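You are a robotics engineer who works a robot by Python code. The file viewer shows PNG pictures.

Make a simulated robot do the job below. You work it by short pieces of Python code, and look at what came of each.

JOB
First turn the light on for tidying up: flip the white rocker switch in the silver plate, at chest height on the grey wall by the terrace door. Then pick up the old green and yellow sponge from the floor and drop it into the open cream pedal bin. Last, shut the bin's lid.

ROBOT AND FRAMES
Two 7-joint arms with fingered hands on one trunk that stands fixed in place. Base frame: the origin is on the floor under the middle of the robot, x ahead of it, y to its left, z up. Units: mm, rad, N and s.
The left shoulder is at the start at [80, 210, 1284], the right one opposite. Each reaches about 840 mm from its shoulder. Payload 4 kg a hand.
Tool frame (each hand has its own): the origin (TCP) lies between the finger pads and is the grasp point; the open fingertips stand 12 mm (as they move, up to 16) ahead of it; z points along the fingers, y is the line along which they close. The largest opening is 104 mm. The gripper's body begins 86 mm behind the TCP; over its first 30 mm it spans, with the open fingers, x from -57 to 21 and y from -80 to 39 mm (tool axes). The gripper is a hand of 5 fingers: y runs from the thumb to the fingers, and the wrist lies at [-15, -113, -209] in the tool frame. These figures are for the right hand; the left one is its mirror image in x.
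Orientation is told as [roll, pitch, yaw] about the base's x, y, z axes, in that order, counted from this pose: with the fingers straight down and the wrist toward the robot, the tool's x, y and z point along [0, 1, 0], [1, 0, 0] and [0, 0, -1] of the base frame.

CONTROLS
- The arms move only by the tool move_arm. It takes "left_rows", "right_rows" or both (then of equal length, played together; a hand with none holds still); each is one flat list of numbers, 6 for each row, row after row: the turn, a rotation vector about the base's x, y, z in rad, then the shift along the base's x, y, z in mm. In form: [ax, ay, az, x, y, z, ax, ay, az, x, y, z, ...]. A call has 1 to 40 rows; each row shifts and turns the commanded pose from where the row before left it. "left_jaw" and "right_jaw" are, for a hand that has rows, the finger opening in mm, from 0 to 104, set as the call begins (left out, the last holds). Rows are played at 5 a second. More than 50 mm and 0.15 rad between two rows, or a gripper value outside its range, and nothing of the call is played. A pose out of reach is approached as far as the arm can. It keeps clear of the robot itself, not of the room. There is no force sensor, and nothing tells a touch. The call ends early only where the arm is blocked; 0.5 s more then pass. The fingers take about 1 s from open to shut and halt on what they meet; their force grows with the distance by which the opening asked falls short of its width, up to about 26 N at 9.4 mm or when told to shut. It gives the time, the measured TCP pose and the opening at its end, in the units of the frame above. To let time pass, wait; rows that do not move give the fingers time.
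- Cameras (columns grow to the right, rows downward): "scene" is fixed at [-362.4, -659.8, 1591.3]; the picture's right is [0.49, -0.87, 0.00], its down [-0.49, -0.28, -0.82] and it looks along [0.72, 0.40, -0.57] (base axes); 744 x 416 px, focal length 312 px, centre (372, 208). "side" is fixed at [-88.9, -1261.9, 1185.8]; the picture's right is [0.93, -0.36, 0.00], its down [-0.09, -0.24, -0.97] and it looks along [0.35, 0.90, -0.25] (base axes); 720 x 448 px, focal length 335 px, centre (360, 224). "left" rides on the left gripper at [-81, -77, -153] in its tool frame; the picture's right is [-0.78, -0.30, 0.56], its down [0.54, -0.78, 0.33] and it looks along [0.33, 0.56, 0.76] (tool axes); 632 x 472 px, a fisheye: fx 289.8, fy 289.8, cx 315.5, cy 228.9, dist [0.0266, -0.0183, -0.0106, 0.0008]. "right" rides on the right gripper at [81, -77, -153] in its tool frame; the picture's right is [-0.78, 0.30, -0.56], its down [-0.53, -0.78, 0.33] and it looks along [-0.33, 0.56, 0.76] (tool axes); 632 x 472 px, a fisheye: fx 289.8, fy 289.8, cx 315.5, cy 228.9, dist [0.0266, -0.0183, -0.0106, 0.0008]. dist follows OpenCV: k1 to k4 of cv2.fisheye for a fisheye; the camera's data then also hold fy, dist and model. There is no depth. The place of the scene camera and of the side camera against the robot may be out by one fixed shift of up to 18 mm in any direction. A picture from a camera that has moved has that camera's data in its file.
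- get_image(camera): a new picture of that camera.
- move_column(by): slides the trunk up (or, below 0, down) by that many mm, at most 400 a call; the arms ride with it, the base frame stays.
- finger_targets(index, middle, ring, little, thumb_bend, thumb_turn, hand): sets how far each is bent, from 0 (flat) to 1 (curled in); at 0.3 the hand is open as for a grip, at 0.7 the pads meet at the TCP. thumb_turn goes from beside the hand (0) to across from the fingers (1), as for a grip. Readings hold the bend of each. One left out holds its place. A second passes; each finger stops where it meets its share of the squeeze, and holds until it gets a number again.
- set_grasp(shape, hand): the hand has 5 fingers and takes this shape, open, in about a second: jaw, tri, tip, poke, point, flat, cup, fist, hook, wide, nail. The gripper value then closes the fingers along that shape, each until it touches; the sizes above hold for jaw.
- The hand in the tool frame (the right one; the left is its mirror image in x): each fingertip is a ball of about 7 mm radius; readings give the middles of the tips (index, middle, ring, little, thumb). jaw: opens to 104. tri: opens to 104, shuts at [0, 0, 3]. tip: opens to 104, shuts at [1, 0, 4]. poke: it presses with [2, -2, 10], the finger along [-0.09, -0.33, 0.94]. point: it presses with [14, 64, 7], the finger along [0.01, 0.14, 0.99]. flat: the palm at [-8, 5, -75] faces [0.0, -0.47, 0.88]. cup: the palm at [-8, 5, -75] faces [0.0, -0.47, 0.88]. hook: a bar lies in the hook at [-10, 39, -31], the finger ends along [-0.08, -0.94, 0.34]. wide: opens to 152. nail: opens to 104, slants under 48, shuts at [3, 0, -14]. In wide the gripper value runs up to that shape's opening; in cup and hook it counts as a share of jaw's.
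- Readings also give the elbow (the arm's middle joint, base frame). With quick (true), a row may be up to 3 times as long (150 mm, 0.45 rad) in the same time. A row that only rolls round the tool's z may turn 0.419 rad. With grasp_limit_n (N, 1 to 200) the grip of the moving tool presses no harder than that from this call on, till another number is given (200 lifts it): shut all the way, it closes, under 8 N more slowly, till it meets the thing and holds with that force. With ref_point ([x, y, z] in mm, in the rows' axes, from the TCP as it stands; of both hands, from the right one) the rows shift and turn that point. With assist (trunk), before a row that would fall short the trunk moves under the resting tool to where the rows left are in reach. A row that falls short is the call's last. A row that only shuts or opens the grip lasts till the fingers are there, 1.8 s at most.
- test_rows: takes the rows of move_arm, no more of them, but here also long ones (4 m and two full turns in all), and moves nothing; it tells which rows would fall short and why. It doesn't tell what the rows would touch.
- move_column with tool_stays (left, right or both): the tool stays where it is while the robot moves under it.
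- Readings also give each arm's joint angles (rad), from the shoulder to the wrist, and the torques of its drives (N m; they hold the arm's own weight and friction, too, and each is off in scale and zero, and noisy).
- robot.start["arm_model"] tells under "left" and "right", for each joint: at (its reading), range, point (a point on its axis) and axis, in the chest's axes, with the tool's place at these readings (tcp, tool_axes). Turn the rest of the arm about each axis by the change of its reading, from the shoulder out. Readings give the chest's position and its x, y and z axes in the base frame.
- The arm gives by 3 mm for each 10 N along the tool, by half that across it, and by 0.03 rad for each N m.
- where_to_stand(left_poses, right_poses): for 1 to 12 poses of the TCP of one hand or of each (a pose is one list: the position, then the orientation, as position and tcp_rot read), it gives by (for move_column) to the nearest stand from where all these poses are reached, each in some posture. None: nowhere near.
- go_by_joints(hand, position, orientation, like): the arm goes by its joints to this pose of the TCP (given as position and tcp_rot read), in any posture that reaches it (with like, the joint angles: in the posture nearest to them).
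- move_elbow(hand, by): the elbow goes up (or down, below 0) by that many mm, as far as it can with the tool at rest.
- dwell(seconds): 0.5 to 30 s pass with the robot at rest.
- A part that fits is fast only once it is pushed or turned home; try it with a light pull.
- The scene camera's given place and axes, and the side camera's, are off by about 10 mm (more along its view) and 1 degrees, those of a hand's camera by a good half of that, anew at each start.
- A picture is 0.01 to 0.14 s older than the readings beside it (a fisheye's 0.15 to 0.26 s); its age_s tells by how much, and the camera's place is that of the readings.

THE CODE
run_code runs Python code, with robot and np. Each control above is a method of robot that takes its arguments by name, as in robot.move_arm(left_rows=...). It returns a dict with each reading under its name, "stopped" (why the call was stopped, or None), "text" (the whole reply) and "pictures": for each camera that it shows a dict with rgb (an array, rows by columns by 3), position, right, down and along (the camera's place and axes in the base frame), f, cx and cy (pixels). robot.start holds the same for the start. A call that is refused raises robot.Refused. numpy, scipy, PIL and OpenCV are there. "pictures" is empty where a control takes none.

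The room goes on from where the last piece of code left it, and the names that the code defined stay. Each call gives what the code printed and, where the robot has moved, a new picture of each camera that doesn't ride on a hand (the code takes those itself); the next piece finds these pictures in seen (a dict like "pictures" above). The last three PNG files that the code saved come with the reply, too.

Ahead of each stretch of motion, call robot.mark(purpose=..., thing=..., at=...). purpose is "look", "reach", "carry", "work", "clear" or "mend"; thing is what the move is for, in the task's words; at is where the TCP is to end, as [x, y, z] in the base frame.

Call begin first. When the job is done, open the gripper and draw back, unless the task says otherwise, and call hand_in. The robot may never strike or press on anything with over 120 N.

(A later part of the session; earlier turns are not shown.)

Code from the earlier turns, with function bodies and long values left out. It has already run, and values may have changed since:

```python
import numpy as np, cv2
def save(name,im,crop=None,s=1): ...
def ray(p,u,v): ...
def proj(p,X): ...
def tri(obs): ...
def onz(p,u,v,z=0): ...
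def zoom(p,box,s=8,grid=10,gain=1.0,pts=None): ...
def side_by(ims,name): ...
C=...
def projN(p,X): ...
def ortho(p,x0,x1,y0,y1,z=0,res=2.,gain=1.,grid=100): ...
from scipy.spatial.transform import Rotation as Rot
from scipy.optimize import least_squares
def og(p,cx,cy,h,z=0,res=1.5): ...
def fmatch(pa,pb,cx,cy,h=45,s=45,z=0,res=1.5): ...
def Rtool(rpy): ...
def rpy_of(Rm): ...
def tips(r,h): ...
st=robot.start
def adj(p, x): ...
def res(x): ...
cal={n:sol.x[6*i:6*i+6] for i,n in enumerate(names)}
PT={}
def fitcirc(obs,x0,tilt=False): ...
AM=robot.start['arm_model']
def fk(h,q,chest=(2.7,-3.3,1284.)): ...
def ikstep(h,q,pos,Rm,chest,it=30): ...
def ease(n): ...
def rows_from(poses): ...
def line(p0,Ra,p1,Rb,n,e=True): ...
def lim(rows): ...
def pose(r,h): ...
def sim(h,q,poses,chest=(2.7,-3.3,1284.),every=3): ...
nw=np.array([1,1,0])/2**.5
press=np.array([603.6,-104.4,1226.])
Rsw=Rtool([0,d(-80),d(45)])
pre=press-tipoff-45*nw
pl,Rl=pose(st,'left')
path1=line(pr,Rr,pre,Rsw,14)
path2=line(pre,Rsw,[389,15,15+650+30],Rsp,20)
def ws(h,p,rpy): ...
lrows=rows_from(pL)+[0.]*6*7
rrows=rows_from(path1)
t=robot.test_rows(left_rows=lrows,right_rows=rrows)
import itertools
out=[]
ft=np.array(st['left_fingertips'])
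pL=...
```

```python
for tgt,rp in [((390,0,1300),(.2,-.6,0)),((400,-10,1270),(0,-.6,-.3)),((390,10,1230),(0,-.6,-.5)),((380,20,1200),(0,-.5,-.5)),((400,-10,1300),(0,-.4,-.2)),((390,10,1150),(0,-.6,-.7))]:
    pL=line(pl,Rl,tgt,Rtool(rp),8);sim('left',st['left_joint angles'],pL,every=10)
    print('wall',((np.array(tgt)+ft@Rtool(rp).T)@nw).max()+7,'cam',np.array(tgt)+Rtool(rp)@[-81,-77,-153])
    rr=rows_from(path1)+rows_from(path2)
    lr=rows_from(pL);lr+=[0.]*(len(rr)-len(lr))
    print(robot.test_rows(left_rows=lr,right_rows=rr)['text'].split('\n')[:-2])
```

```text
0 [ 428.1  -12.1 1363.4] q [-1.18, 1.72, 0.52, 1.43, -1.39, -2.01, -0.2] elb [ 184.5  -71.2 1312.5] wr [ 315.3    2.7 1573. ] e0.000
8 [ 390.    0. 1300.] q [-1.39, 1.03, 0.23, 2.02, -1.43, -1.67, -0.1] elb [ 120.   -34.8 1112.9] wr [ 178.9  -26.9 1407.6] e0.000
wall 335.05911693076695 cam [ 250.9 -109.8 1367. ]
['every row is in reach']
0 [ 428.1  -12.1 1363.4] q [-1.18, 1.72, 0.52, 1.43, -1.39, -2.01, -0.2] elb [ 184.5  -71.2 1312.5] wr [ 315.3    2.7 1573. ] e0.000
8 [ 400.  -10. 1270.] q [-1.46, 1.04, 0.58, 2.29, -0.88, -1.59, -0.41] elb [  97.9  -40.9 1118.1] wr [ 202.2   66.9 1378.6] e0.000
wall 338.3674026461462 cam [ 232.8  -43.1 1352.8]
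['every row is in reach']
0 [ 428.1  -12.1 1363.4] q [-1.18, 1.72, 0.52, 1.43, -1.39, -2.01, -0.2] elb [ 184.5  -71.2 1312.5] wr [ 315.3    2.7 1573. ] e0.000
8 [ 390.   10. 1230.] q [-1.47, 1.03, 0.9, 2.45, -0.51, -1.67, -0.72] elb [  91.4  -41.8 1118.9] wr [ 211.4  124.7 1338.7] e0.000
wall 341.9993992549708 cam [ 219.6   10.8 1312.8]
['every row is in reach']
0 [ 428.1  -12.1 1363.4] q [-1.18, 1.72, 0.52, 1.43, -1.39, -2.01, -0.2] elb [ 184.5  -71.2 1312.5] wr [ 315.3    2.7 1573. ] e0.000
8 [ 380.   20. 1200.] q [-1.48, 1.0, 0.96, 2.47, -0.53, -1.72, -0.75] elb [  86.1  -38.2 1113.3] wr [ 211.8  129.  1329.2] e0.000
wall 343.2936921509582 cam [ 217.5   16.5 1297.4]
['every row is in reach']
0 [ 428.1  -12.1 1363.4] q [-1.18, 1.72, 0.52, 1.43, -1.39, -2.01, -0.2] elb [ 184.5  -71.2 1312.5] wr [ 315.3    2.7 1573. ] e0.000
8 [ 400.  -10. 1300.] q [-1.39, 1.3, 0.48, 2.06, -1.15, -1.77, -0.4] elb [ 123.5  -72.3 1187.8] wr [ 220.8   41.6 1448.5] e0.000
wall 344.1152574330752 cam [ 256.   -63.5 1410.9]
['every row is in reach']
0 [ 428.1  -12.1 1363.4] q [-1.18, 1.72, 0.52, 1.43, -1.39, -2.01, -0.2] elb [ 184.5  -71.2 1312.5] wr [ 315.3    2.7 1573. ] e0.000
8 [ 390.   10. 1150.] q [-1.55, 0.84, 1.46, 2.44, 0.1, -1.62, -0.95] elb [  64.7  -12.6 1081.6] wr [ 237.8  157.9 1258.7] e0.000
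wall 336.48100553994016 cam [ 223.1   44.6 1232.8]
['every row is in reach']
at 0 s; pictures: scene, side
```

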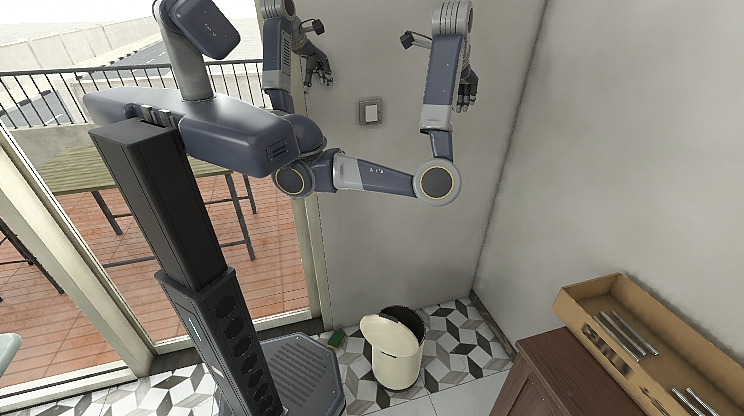

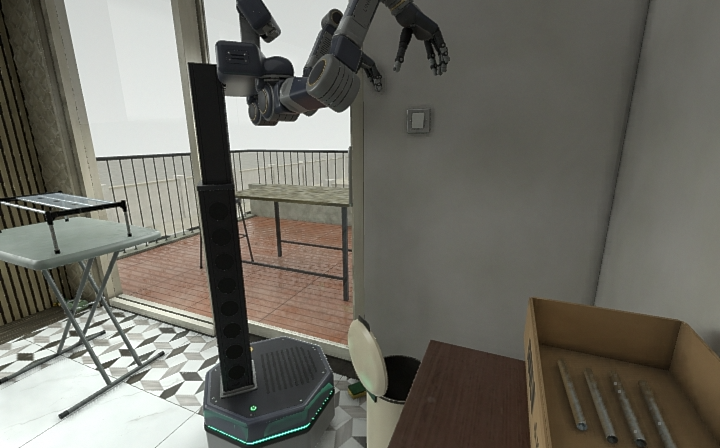

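```python
pL=line(pl,Rl,(388,-8,1285),Rtool((.1,-.6,-.1)),8)
print([round(((p+ft@Rm.T)@nw).max()+7) for p,Rm in pL])
lrows=rows_from(pL)+[0.]*6*6
rrows=rows_from(path1)
t=robot.test_rows(left_rows=lrows,right_rows=rrows);print(t['text'])
def shot(c):
    return adj(robot.get_image(camera=c)['pictures'][c],cal[{'left':'L','right':'R','scene':'S','side':'D'}[c]])
if 'fall short' not in t['text']:
    robot.mark(purpose='reach',thing='white rocker switch',at=[float(x) for x in pre])
    r=robot.set_grasp(shape='poke',hand='right')
    r=robot.move_arm(left_rows=lrows,right_rows=rrows);print(r['text'])
    l2,r2=shot('left'),shot('right')
    sw=np.array([PT[k] for k in C]+[press])
    side_by([zoom(l2,(0,0,632,472),1,grid=50,gain=1.3,pts=projN(l2,sw)),zoom(r2,(0,0,632,472),1,grid=50,gain=1.3,pts=projN(r2,sw))],'a.png')
```

```text
[372, 369, 365, 359, 353, 346, 339, 334, 329]
every row is in reach
left fingertips at the last pose, as now bent (base frame): [[436.0, -17.0, 1315.0], [438.0, 0.0, 1316.0], [437.0, 17.0, 1322.0], [424.0, 31.0, 1337.0], [339.0, -1.0, 1250.0]]
right fingertips at the last pose, as now bent (base frame): [[570.0, -130.0, 1286.0], [583.0, -141.0, 1287.0], [592.0, -156.0, 1288.0], [589.0, -180.0, 1289.0], [559.0, -149.0, 1171.0]]
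t: 2.6
left_position: [425.7, -11.9, 1354.2]
left_tcp_rot: [0.004, -0.058, -0.005]
left_opening: 103.6
left_shape: jaw
left_bend: [0.3, 0.3, 0.3, 0.3, 0.3, 0.97]
left_fingertips: [[-6.1, 57.6, 3.3], [10.7, 58.7, 4.6], [28.3, 60.2, -0.4], [43.7, 57.0, -19.0], [0.1, -59.5, 1.5]]
left_joint angles: [-1.246, 1.672, 0.52, 1.543, -1.421, -1.946, -0.241]
left_joint torques: [-1.12, 12.54, -2.8, -0.27, 0.24, 0.83, -0.2]
left_elbow: [165.8, -77.5, 1301.7]
right_position: [410.6, -421.9, 1342.9]
right_tcp_rot: [0.023, -0.065, 0.035]
right_opening: 0.0
right_shape: poke
right_bend: [0.71, 0.93, 0.95, 0.96, 1.0, 1.0]
right_fingertips: [[2.1, -0.3, 2.9], [-9.5, -4.4, -47.6], [-25.6, -7.7, -54.2], [-37.0, -7.3, -61.3], [5.5, -3.3, -41.2]]
right_joint angles: [1.344, 1.634, -0.532, 1.543, 1.497, -1.902, 0.15]
right_joint torques: [1.48, 12.56, 3.81, -1.39, 0.14, 0.75, 0.0]
right_elbow: [140.0, -503.4, 1285.5]
left joints allow a turn about the tool's z of: [0.175, -0.698]
right joints allow a turn about the tool's z of: [0.698, -1.047]
trunk travel left (down, up): [-662.0, 178.0]
chest position: [3.4, -3.1, 1286.6]
chest axes: [[1.0, 0.0001, -0.0029], [-0.0001, 1.0, 0.0018], [0.0029, -0.0018, 1.0]]
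stopped in row 3 (left hand): the arm was blocked (arm near the robot's body); the commanded pose is now the measured one
at 3 s; pictures: scene, side, a.png
```

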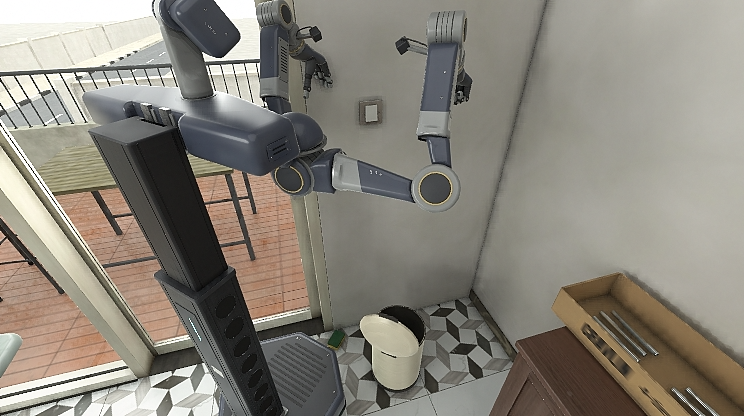

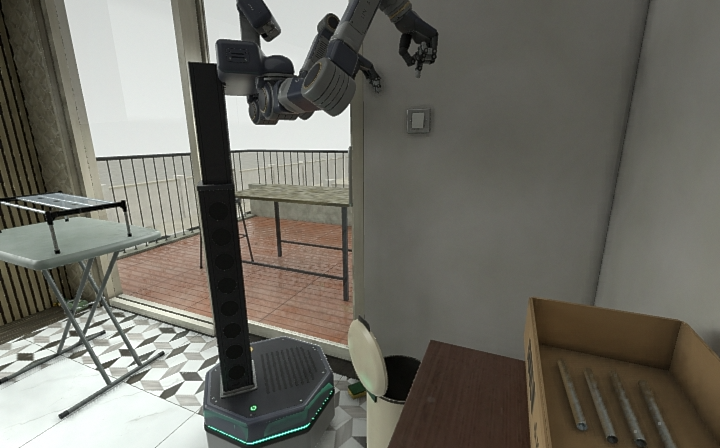

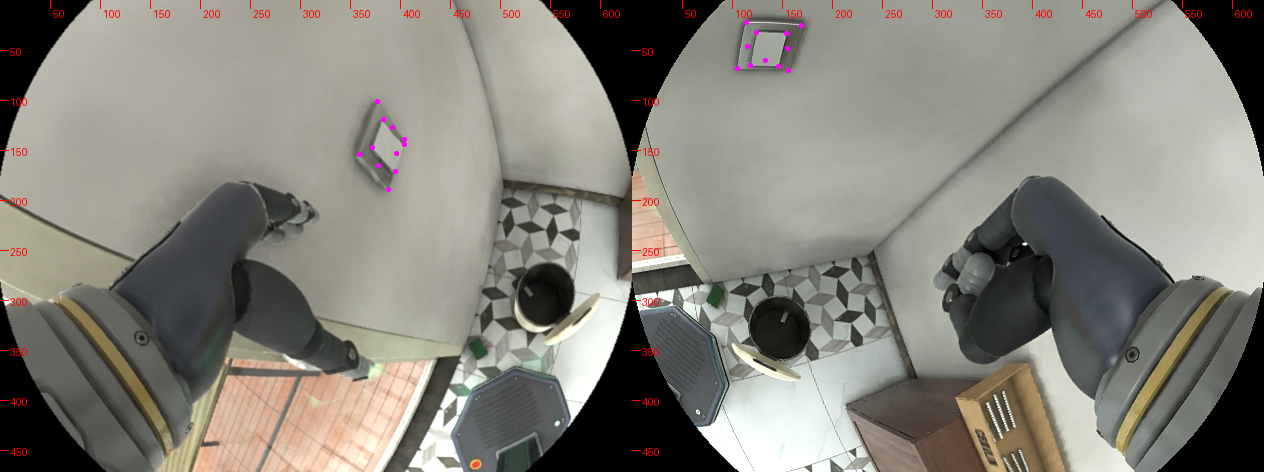

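```python
cur=r
ch=cur['chest position']
def ikq(h,q0,pos,Rm,chest,extra,w=1.0):
    rg=np.array(AM[h]['range'])
    def f(q):
        p,Rc,pts,ax=fk(h,q,chest)
        return np.r_[(pos-p),300*Rot.from_matrix(Rm@Rc.T).as_rotvec(),w*np.atleast_1d(extra(q,pts))]
    s=least_squares(f,np.clip(q0,rg[:,0]+.021,rg[:,1]-.021),bounds=(rg[:,0]+.02,rg[:,1]-.02));return s.x,np.linalg.norm(s.fun[:6])
ql=np.array(cur['left_joint angles'])
print(fk('left',ql,ch)[0],cur['left_position'],fk('left',ql,ch)[2][3],cur['left_elbow'])
for tgt,rp in [((388,-8,1285),(.1,-.6,-.1)),((395,-10,1260),(0,-.5,-.2)),((400,-20,1250),(0,-.3,-.2))]:
  for q1 in (-1.25,-1.1,-.95):
    q,e=ikq('left',ql,np.array(tgt,float),Rtool(rp),ch,lambda q,pts:30*(q[0]-q1))
    pts=fk('left',q,ch)[2]
    ww=[]
    for s in np.linspace(0,1,7):
        p,Rm,_,_=fk('left',ql+s*(q-ql),ch);ww.append(round(((p+ft@Rm.T)@nw).max()+7))
    print(tgt,np.round(q,2).tolist(),round(e,1),pts[3],pts[5],ww)
```

```text
[ 422.1   -9.1 1356.6] [425.7, -11.9, 1354.2] [ 167.2  -78.1 1300.2] [165.8, -77.5, 1301.7]
(388, -8, 1285) [-1.25, 0.94, 0.12, 2.16, -1.16, -1.78, -0.09] 0.0 [ 151.8  -11.1 1094.9] [ 176.5    7.2 1394. ] [369, 370, 367, 362, 354, 343, 329]
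(388, -8, 1285) [-1.1, 0.94, -0.03, 2.16, -1.08, -1.89, -0.03] 0.0 [ 186.1    4.3 1093.5] [ 176.5    7.2 1394. ] [369, 373, 372, 367, 358, 345, 329]
(388, -8, 1285) [-0.97, 0.95, -0.17, 2.16, -1.0, -1.99, 0.02] 0.1 [ 215.8   19.9 1096.1] [ 176.5    7.2 1393.9] [369, 376, 377, 372, 361, 347, 329]
(395, -10, 1260) [-1.25, 0.96, 0.31, 2.23, -0.93, -1.81, -0.19] 0.0 [ 149.5  -15.7 1099.4] [ 202.1   44.4 1389.2] [369, 368, 365, 361, 356, 348, 338]
(395, -10, 1260) [-1.1, 0.93, 0.16, 2.23, -0.84, -1.91, -0.1] 0.0 [ 182.2    3.8 1092. ] [ 202.1   44.4 1389.2] [369, 372, 371, 368, 362, 352, 338]
(395, -10, 1260) [-0.96, 0.92, 0.03, 2.23, -0.76, -1.99, -0.02] 0.1 [ 210.2   22.9 1089.3] [ 202.2   44.4 1389.1] [369, 375, 377, 374, 367, 355, 338]
(400, -20, 1250) [-1.25, 1.1, 0.4, 2.07, -0.98, -1.91, -0.24] 0.0 [ 155.5  -39.1 1134.7] [ 236.2   28.5 1416.4] [369, 365, 361, 356, 351, 346, 339]
(400, -20, 1250) [-1.15, 1.07, 0.3, 2.07, -0.9, -1.99, -0.18] 0.3 [ 178.9  -25.1 1126. ] [ 236.4   28.5 1416.2] [369, 367, 364, 360, 355, 348, 339]
(400, -20, 1250) [-1.15, 1.07, 0.3, 2.07, -0.89, -1.99, -0.18] 1.0 [ 179.8  -24.2 1125.3] [ 236.8   28.5 1415.8] [369, 367, 364, 360, 355, 348, 340]
at 3 s; pictures: none, as the robot has not moved
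```

```python
tgt,rp=np.array((392,-20,1250.)),(0,-.35,-.2)
q,e=ikq('left',ql,tgt,Rtool(rp),ch,lambda q,pts:30*(q[0]+1.24))
print(np.round(q,2).tolist(),e,[round(((fk('left',ql+s*(q-ql),ch)[0]+ft@fk('left',ql+s*(q-ql),ch)[1].T)@nw).max()+7) for s in np.linspace(0,1,7)])
robot.mark(purpose='clear',thing='left hand off the wall',at=tgt.tolist())
r=robot.go_by_joints(hand='left',position=tgt.tolist(),orientation=list(rp),like=q.tolist())
def brief(r,hs=('left','right')):
    print('t',r['t'],'stopped',r['stopped'],'chest',r['chest position'],r['trunk travel left (down, up)'])
    for h in hs:
        print(h,r[h+'_position'],r[h+'_tcp_rot'],'open',r[h+'_opening'],'elbow',r[h+'_elbow'],'\n  q',r[h+'_joint angles'],'tq',r[h+'_joint torques'],'bend',r[h+'_bend'])
brief(r)
if not r['stopped']:
    path1=line(*pose(r,'right'),pre,Rsw,14);rrows=rows_from(path1);print(lim(rrows))
    t=robot.test_rows(right_rows=rrows);print(t['text'])
    if 'fall short' not in t['text']:
        robot.mark(purpose='reach',thing='white rocker switch',at=[float(x) for x in pre])
        r=robot.move_arm(right_rows=rrows);brief(r)
        l2,r2=shot('left'),shot('right')
        side_by([zoom(l2,(0,0,632,472),1,grid=50,gain=1.3,pts=projN(l2,sw)),zoom(r2,(0,0,632,472),1,grid=50,gain=1.3,pts=projN(r2,sw))],'a.png')
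```

```text
[-1.24, 1.04, 0.33, 2.12, -0.96, -1.92, -0.2] 2.7279755095690626e-13 [369, 365, 361, 355, 349, 341, 332]
Traceback (most recent call last):
  File "code17", line 6, in <module>
    r=robot.go_by_joints(hand='left',position=tgt.tolist(),orientation=list(rp),like=q.tolist())
Refused: it found no way there; nothing moved
at 3 s; pictures: scene, side
```

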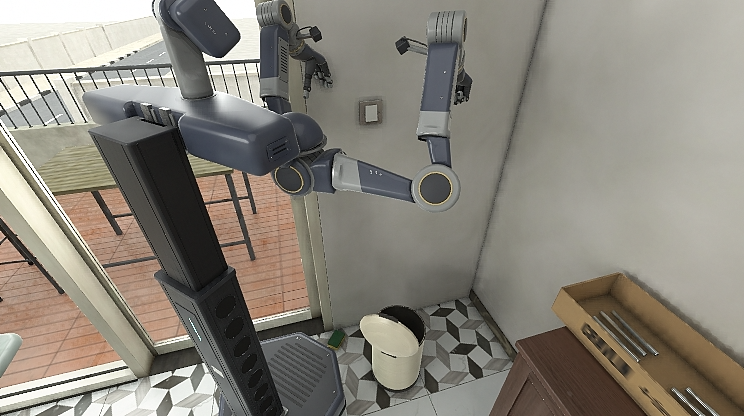

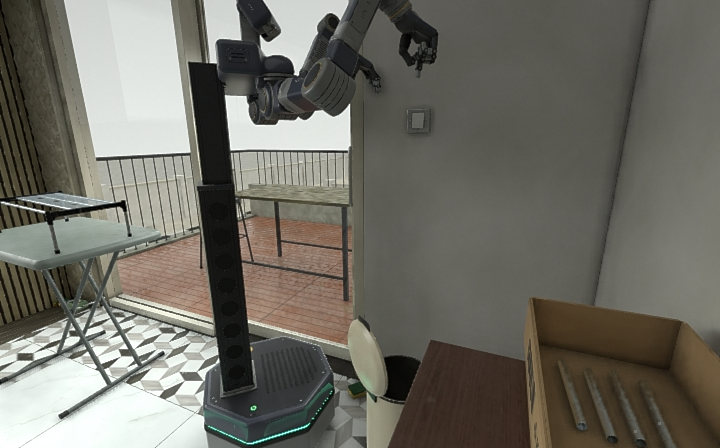

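```python
def bez(ps,Rs,n,e=True):
    # Bezier curve through control points, for position and for rotation vectors relative to the first
    ss=ease(n) if e else np.linspace(0,1,n+1)
    V=np.array([np.r_[p,Rot.from_matrix(Rm@Rs[0].T).as_rotvec()] for p,Rm in zip(ps,Rs)]);out=[]
    for s in ss:
        W=V.copy()
        while len(W)>1: W=W[:-1]*(1-s)+W[1:]*s
        out.append((W[0,:3],Rot.from_rotvec(W[0,3:]).as_matrix()@Rs[0]))
    return out
pl,Rl=pose(cur,'left')
pL=bez([pl,pl+[0,-8,-90],np.array((400,-25,1215.))],[Rl,Rl,Rtool((0,-.25,-.1))],10)
sim('left',ql,pL,ch,every=2)
print([round(((p+ft@Rm.T)@nw).max()+7) for p,Rm in pL])
path1=line(*pose(cur,'right'),pre,Rsw,14)
rr=rows_from(path1)+rows_from(path2)
lr=rows_from(pL);lr+=[0.]*(len(rr)-len(lr))
print(robot.test_rows(left_rows=lr,right_rows=rr)['text'])
print(robot.test_rows(left_rows=rows_from(pL))['text'])
```

```text
0 [ 425.7  -11.9 1354.2] q [-1.24, 1.67, 0.53, 1.53, -1.41, -1.94, -0.23] elb [ 168.1  -77.9 1298.9] wr [ 300.4    2.9 1556.5] e0.000
2 [ 425.1  -14.3 1327.8] q [-1.27, 1.59, 0.55, 1.61, -1.39, -1.91, -0.23] elb [ 160.9  -80.1 1275. ] wr [ 299.     0.9 1529.6] e0.000
4 [ 422.1  -17.5 1292.3] q [-1.31, 1.47, 0.58, 1.72, -1.34, -1.87, -0.22] elb [ 147.   -80.  1239.7] wr [ 291.6   -0.6 1491.1] e0.000
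6 [ 415.7  -20.8 1257.8] q [-1.37, 1.33, 0.61, 1.85, -1.28, -1.81, -0.22] elb [ 127.2  -74.7 1200. ] wr [ 276.3    0.  1450.1] e0.000
8 [ 407.2  -23.4 1230.9] q [-1.44, 1.2, 0.63, 1.96, -1.21, -1.75, -0.2] elb [ 106.   -63.2 1162.4] wr [ 256.7    2.8 1414. ] e0.000
10 [ 400.  -25. 1215.] q [-1.49, 1.1, 0.64, 2.05, -1.16, -1.7, -0.18] elb [  90.3  -50.3 1135.5] wr [ 240.7    6.1 1389.6] e0.000
[370, 369, 368, 366, 363, 359, 355, 350, 346, 341, 338]
every row is in reach
left fingertips at the last pose, as now bent (base frame): [[453.0, -35.0, 1228.0], [455.0, -19.0, 1227.0], [457.0, -2.0, 1231.0], [451.0, 14.0, 1249.0], [340.0, -18.0, 1200.0]]
right fingertips at the last pose, as now bent (base frame): [[383.0, 16.0, 694.0], [395.0, 12.0, 744.0], [411.0, 10.0, 752.0], [423.0, 10.0, 759.0], [380.0, 12.0, 738.0]]
every row is in reach
left fingertips at the last pose, as now bent (base frame): [[453.0, -35.0, 1228.0], [455.0, -19.0, 1227.0], [457.0, -2.0, 1231.0], [451.0, 14.0, 1249.0], [340.0, -18.0, 1200.0]]
at 3 s; pictures: scene, side
```

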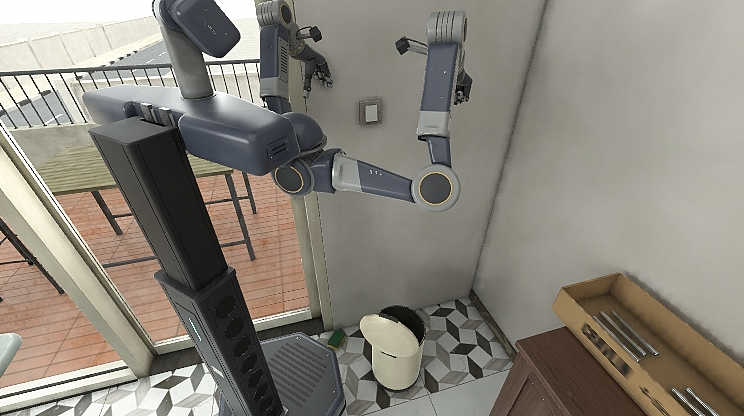

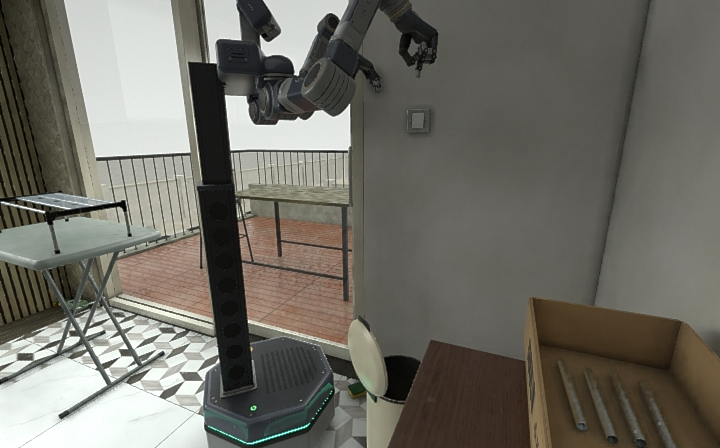

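```python
from scipy.optimize import minimize
def trial(x,n=4):
    p=pl+x[:3]*100;Rm=Rot.from_rotvec(x[3:]).as_matrix()@Rl
    q=ql.copy();E=[];W=[];Q=[]
    for pp,RR in line(pl,Rl,p,Rm,n,False):
        q,e=ikstep('left',q,pp,RR,ch,it=4);E.append(fk('left',q,ch)[2][3]);W.append(((pp+ft@RR.T)@nw).max()+7);Q.append(q)
    return p,Rm,np.array(E),np.array(W),np.array(Q)
def f(x):
    p,Rm,E,W,Q=trial(x)
    return np.r_[(W[-1]-340)/2,np.maximum(W[1:]-W[0]+2,0),(E[-1,2]-1200)/10,(E[-1,0]-175)/4,np.maximum(-1.9-Q[-1,5],0)*100,x[:3]*2,x[3:]*8]
s=least_squares(f,np.array([0,-.1,-.6,0,-.1,0.]),diff_step=None,x_scale=.1,max_nfev=40)
p,Rm,E,W,Q=trial(s.x,6);print(p,np.round(rpy_of(Rm),2).tolist());print(E,W,np.round(Q,2).tolist())
```

```text
[ 512.6 -131.4 1241.1] [0.2, -0.18, 0.03]
[[ 168.1  -77.9 1298.9]
 [ 165.   -79.  1278.1]
 [ 163.   -78.4 1259.6]
 [ 162.4  -76.7 1243.8]
 [ 163.2  -74.3 1230.9]
 [ 165.8  -71.4 1221.2]
 [ 170.4  -68.5 1214.9]] [369.9 365.2 360.5 355.6 350.7 345.6 340.5] [[-1.24, 1.67, 0.53, 1.53, -1.41, -1.94, -0.23], [-1.25, 1.6, 0.54, 1.5, -1.38, -1.88, -0.15], [-1.26, 1.54, 0.56, 1.45, -1.36, -1.82, -0.08], [-1.26, 1.48, 0.57, 1.39, -1.34, -1.76, 0.01], [-1.25, 1.44, 0.57, 1.32, -1.33, -1.71, 0.09], [-1.24, 1.41, 0.57, 1.23, -1.32, -1.65, 0.18], [-1.22, 1.38, 0.57, 1.12, -1.33, -1.6, 0.27]]
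at 3 s; pictures: none, as the robot has not moved
```

```python
pL=bez([pl,pl+[0,-6,-100],np.array((398,-22,1215.))],[Rl,Rl,Rtool((0,-.27,-.1))],12)
rrows=rows_from(path1);lrows=rows_from(pL)+[0.]*12
t=robot.test_rows(left_rows=lrows,right_rows=rrows);print(t['text'],lim(rrows),lim(lrows))
def brief(r,hs=('left','right')):
    print('t',r['t'],'stopped',r['stopped'],'chest',r['chest position'],r['trunk travel left (down, up)'])
    for h in hs:
        print(h,r[h+'_position'],r[h+'_tcp_rot'],'open',r[h+'_opening'],'elbow',r[h+'_elbow'],'\n  q',r[h+'_joint angles'],'tq',r[h+'_joint torques'],'bend',r[h+'_bend'])
if 'fall short' not in t['text']:
    robot.mark(purpose='reach',thing='white rocker switch',at=[float(x) for x in pre])
    r=robot.move_arm(left_rows=lrows,right_rows=rrows);brief(r)
    l2,r2=shot('left'),shot('right')
    side_by([zoom(l2,(0,0,632,472),1,grid=50,gain=1.3,pts=projN(l2,sw)),zoom(r2,(0,0,632,472),1,grid=50,gain=1.3,pts=projN(r2,sw))],'a.png')
```

```text
every row is in reach
left fingertips at the last pose, as now bent (base frame): [[450.0, -32.0, 1229.0], [453.0, -15.0, 1228.0], [455.0, 2.0, 1233.0], [448.0, 17.0, 1250.0], [338.0, -15.0, 1199.0]]
right fingertips at the last pose, as now bent (base frame): [[564.0, -140.0, 1230.0], [536.0, -183.0, 1235.0], [541.0, -200.0, 1233.0], [545.0, -214.0, 1233.0], [530.0, -168.0, 1235.0]] (14, np.float64(0.133), np.float64(30.1)) (14, np.float64(0.033), np.float64(16.0))
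t 3.5 stopped stopped in row 3 (left hand): the arm was blocked (arm near the robot's body); the commanded pose is now the measured one chest [1.6, -2.7, 1286.8] [-661.0, 179.0]
left [424.0, -11.5, 1346.0] [0.007, -0.057, -0.007] open 103.6 elbow [162.8, -83.0, 1296.2] 
  q [-1.265, 1.653, 0.541, 1.573, -1.429, -1.923, -0.248] tq [-0.63, 12.02, -2.6, -0.2, 0.34, 0.82, -0.14] bend [0.3, 0.3, 0.3, 0.3, 0.3, 0.97]
right [415.0, -411.3, 1340.6] [0.042, -0.114, 0.053] open 0.0 elbow [129.7, -507.0, 1284.0] 
  q [1.374, 1.614, -0.56, 1.592, 1.539, -1.824, 0.169] tq [0.86, 12.31, 3.46, -1.55, 0.04, 0.81, -0.02] bend [0.71, 0.93, 0.95, 0.96, 1.0, 1.0]
at 4 s; pictures: scene, side, a.png
```

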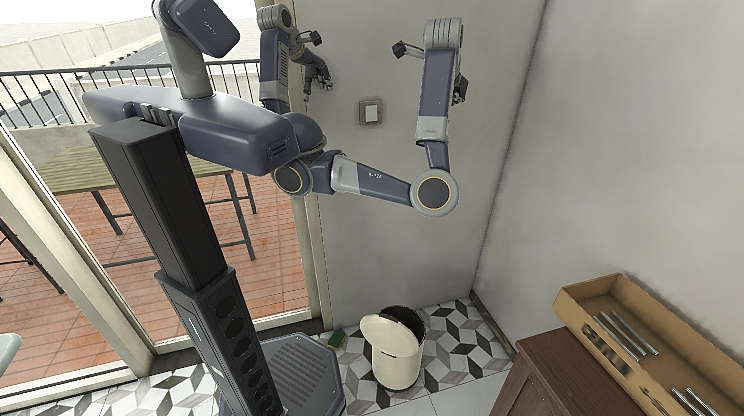

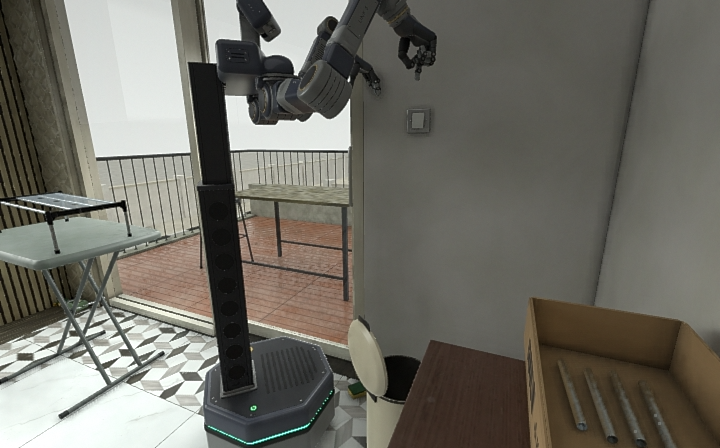

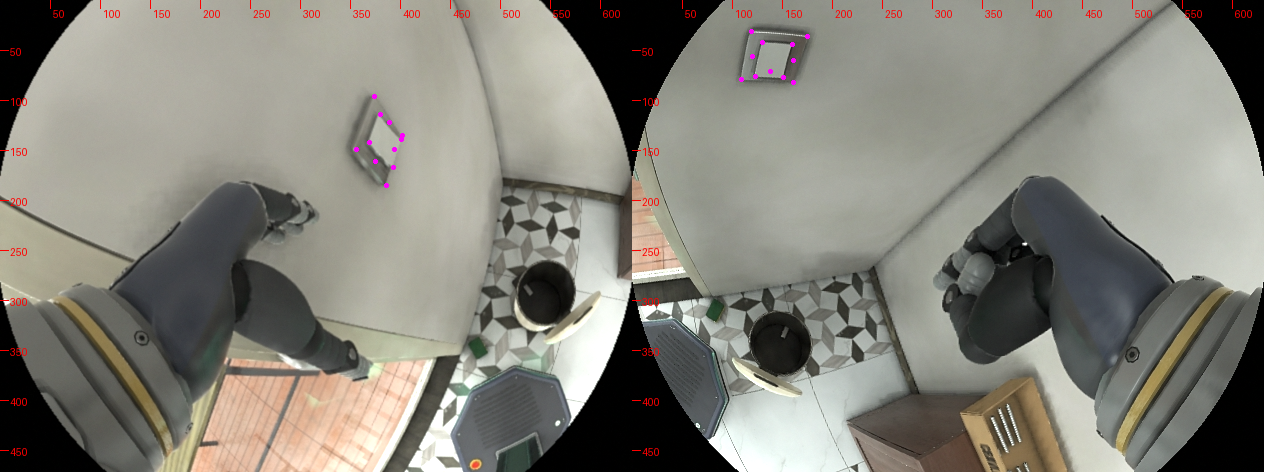

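```python
robot.mark(purpose='mend',thing='left arm clear of the body and the wall',at=[392.,-20.,1250.])
r=robot.move_elbow(hand='left',by=-25);brief(r,('left',));print(r['text'].split('\n')[-1])
ql=np.array(r['left_joint angles']);ch=r['chest position']
tgt,rp=np.array((395,-22,1250.)),(0,-.4,-.2)
q,e=ikq('left',ql,tgt,Rtool(rp),ch,lambda q,pts:30*(q[0]+1.22))
print(np.round(q,2).tolist(),e,[round(((fk('left',ql+s*(q-ql),ch)[0]+ft@fk('left',ql+s*(q-ql),ch)[1].T)@nw).max()+7) for s in np.linspace(0,1,7)])
try:
    r=robot.go_by_joints(hand='left',position=tgt.tolist(),orientation=list(rp),like=q.tolist());brief(r)
except robot.Refused as ex: print('refused',ex)
```

```text
t 4.4 stopped None chest [1.6, -2.7, 1283.7] [-661.0, 179.0]
left [421.8, -12.5, 1346.8] [0.007, -0.057, -0.007] open 103.6 elbow [183.2, -70.9, 1282.5] 
  q [-1.196, 1.625, 0.463, 1.562, -1.347, -2.005, -0.23] tq [-1.37, 12.22, -2.57, -0.18, 0.25, 0.93, -0.03] bend [0.3, 0.3, 0.3, 0.3, 0.3, 0.97]
chest axes: [[1.0, 0.0, -0.0017], [0.0, 1.0, 0.0021], [0.0017, -0.0021, 1.0]]
[-1.22, 1.01, 0.3, 2.14, -0.92, -1.89, -0.16] 2.004109365000219e-12 [367, 364, 359, 354, 348, 341, 332]
t 6.7 stopped None chest [1.8, -1.7, 1286.8] [-661.0, 179.0]
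left [396.1, -22.4, 1250.6] [0.001, -0.396, -0.203] open 103.6 elbow [70.5, -57.3, 1153.6] 
  q [-1.567, 1.161, 0.654, 2.152, -1.143, -1.597, -0.346] tq [-0.57, 9.07, -2.36, -0.09, 0.5, 1.17, -0.12] bend [0.3, 0.3, 0.3, 0.3, 0.3, 0.97]
right [415.4, -411.7, 1339.0] [0.041, -0.115, 0.055] open 0.0 elbow [125.4, -506.4, 1285.4] 
  q [1.375, 1.613, -0.56, 1.592, 1.538, -1.824, 0.168] tq [0.74, 11.83, 3.47, -1.46, 0.05, 0.91, 0.01] bend [0.71, 0.93, 0.95, 0.96, 1.0, 1.0]
at 7 s; pictures: scene, side
```

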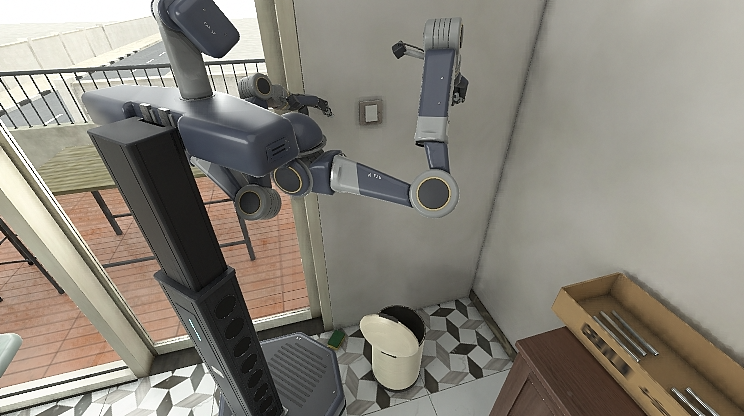

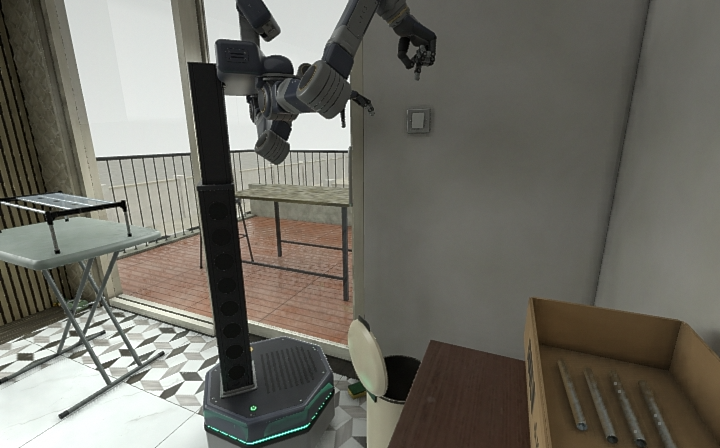

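```python
path1=line(*pose(r,'right'),pre,Rsw,13);rrows=rows_from(path1);print(lim(rrows))
t=robot.test_rows(right_rows=rrows);print(t['text'])
if 'fall short' not in t['text']:
    robot.mark(purpose='reach',thing='white rocker switch',at=[float(x) for x in pre])
    r=robot.move_arm(right_rows=rrows);brief(r)
    l2,r2=shot('left'),shot('right')
    side_by([zoom(l2,(0,0,632,472),1,grid=50,gain=1.3,pts=projN(l2,sw)),zoom(r2,(0,0,632,472),1,grid=50,gain=1.3,pts=projN(r2,sw))],'a.png')
```

```text
(13, np.float64(0.138), np.float64(31.3))
every row is in reach
right fingertips at the last pose, as now bent (base frame): [[565.0, -140.0, 1229.0], [537.0, -183.0, 1234.0], [542.0, -200.0, 1233.0], [546.0, -214.0, 1233.0], [531.0, -168.0, 1234.0]]
t 10.4 stopped None chest [3.0, -1.1, 1286.4] [-661.0, 179.0]
left [396.3, -22.4, 1250.8] [0.001, -0.396, -0.203] open 103.6 elbow [68.9, -58.4, 1154.1] 
  q [-1.569, 1.162, 0.651, 2.149, -1.147, -1.599, -0.342] tq [-0.56, 9.15, -2.52, 0.0, 0.49, 1.11, -0.13] bend [0.3, 0.3, 0.3, 0.3, 0.3, 0.97]
right [563.0, -142.5, 1230.0] [0.015, -1.398, 0.767] open 0.0 elbow [152.7, -293.8, 1008.2] 
  q [0.752, 0.426, -0.59, 1.681, 2.054, -0.775, -1.382] tq [1.17, 7.71, 1.23, 3.94, 0.93, 0.17, 0.03] bend [0.71, 0.93, 0.95, 0.96, 1.0, 1.0]
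at 10 s; pictures: scene, side, a.png
```

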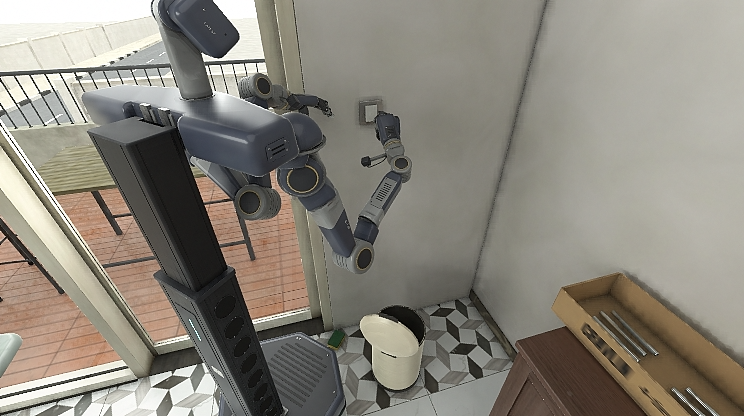

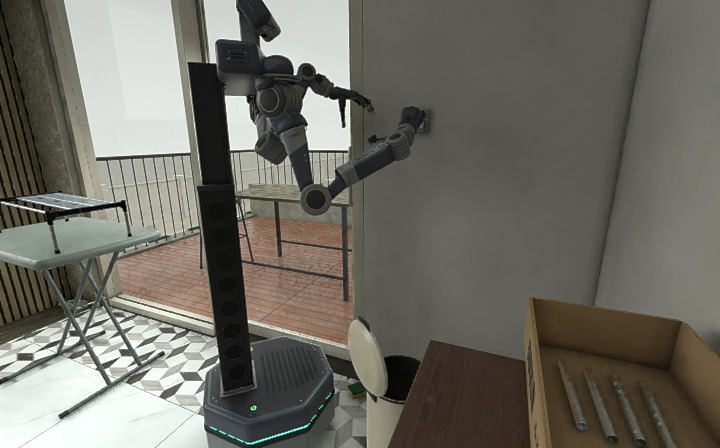

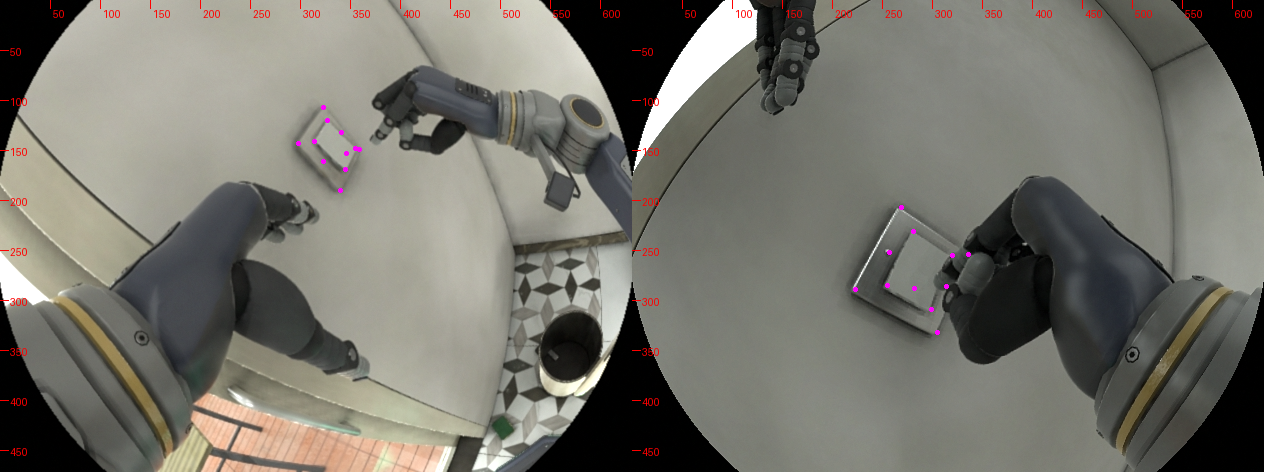

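```python
cur=r
tp=tips(r,'right');print(tp[0],tp[0]@nw)
side_by([zoom(l2,(285,95,395,200),8,gain=1.3,pts=projN(l2,np.vstack([sw,tp[:1]]))),zoom(r2,(210,195,350,345),6,gain=1.6,pts=projN(r2,np.vstack([sw,tp[:1]])))],'a.png')
sc_before,sd_before=shot('scene'),shot('side')
print(sc_before['rgb'].mean(),sd_before['rgb'].mean())
```

```text
[ 563.5 -139.  1229.2] 300.15124215968564
131.35507133995037 106.21110181051587
at 10 s; pictures: a.png
```

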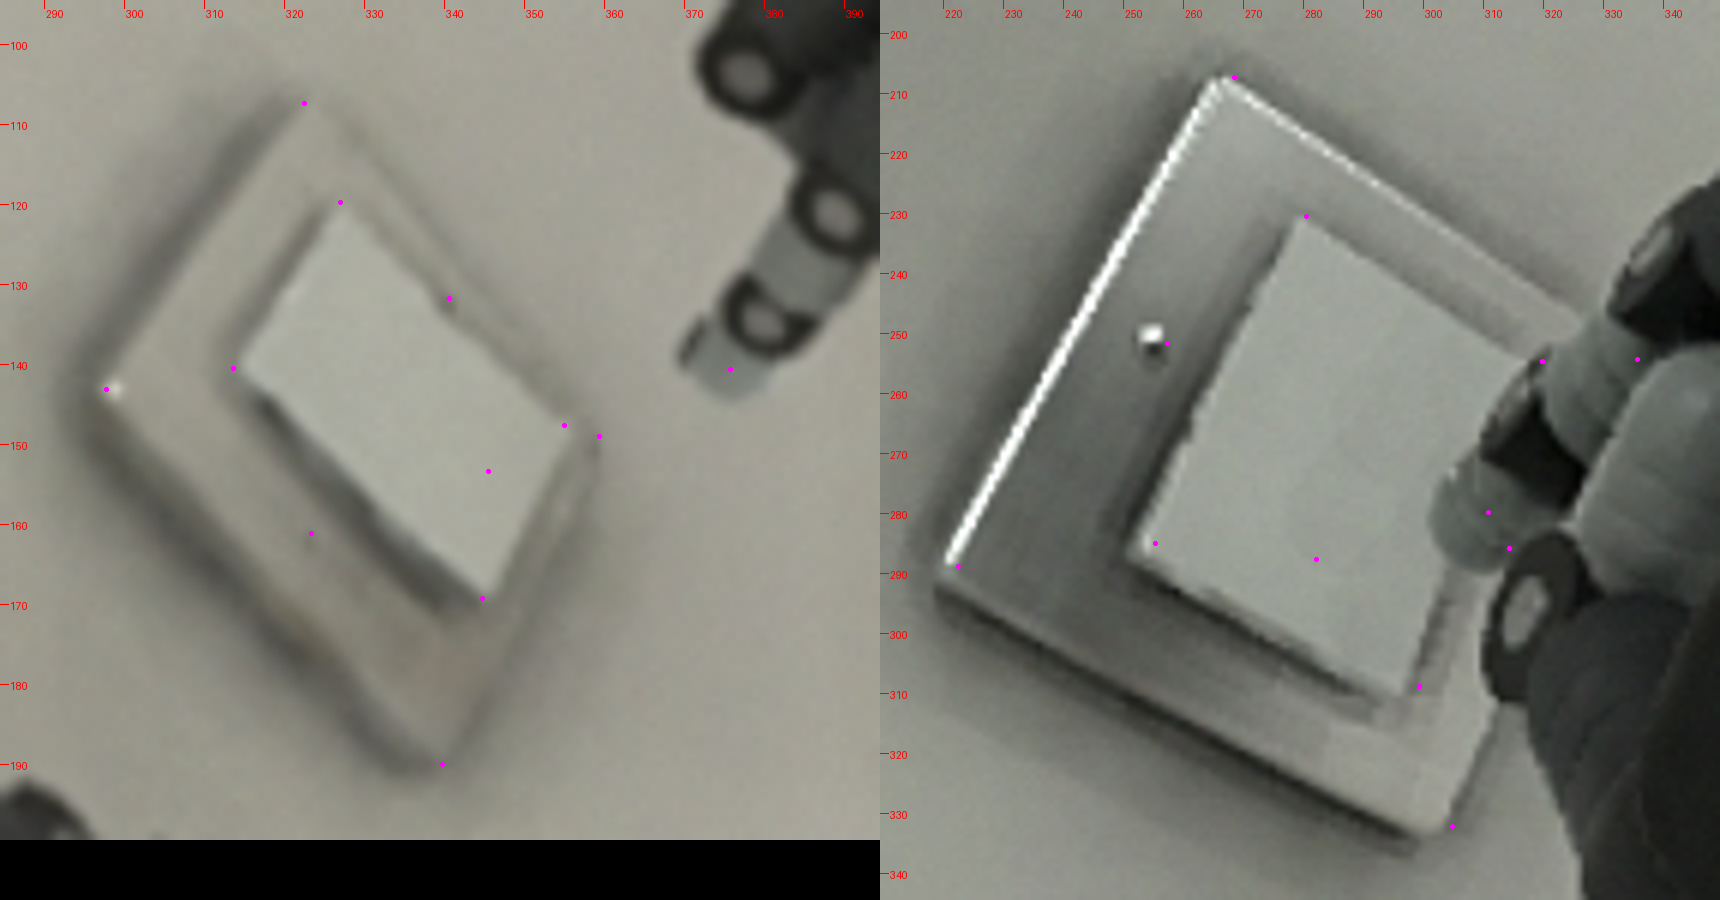

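```python
goal=np.array([603.6,-104.4,1225.5])
dlt=goal-tp[0];dn=dlt@nw;lat=dlt-dn*nw
steps=np.array([14,16,10,5,4,4.]);steps*=dn/steps.sum()
rows=[]
for s,k in zip(steps,[.4,.4,.2,0,0,0]): rows+=[0,0,0,*(s*nw+k*lat)]
rows=[float(x) for x in rows]
robot.mark(purpose='work',thing='white rocker switch',at=[float(x) for x in np.array(cur['right_position'])+dlt])
r=robot.move_arm(right_rows=rows);brief(r,('right',));tp2=tips(r,'right');print(tp2[0],tp2[0]@nw)
l3,r3=shot('left'),shot('right')
side_by([zoom(l3,(285,95,395,200),8,gain=1.3,pts=projN(l3,np.vstack([sw,tp2[:1]]))),zoom(r3,(220,160,380,340),5,gain=1.6,pts=projN(r3,np.vstack([sw,tp2[:1]])))],'a.png')
print(shot('scene')['rgb'].mean(),shot('side')['rgb'].mean())
```

```text
t 12.1 stopped None chest [0.5, -2.2, 1286.4] [-661.0, 179.0]
right [602.6, -111.8, 1227.2] [0.019, -1.402, 0.767] open 0.0 elbow [185.4, -294.7, 1015.9] 
  q [0.607, 0.52, -0.592, 1.546, 2.143, -0.67, -1.51] tq [-0.53, 9.53, 0.19, 3.2, 0.26, 0.15, -0.07] bend [0.71, 0.93, 0.95, 0.96, 1.0, 1.0]
[ 602.1 -109.1 1225.7] 348.62011041794835
139.9006087158809 112.55854001322751
at 12 s; pictures: scene, side, a.png
```

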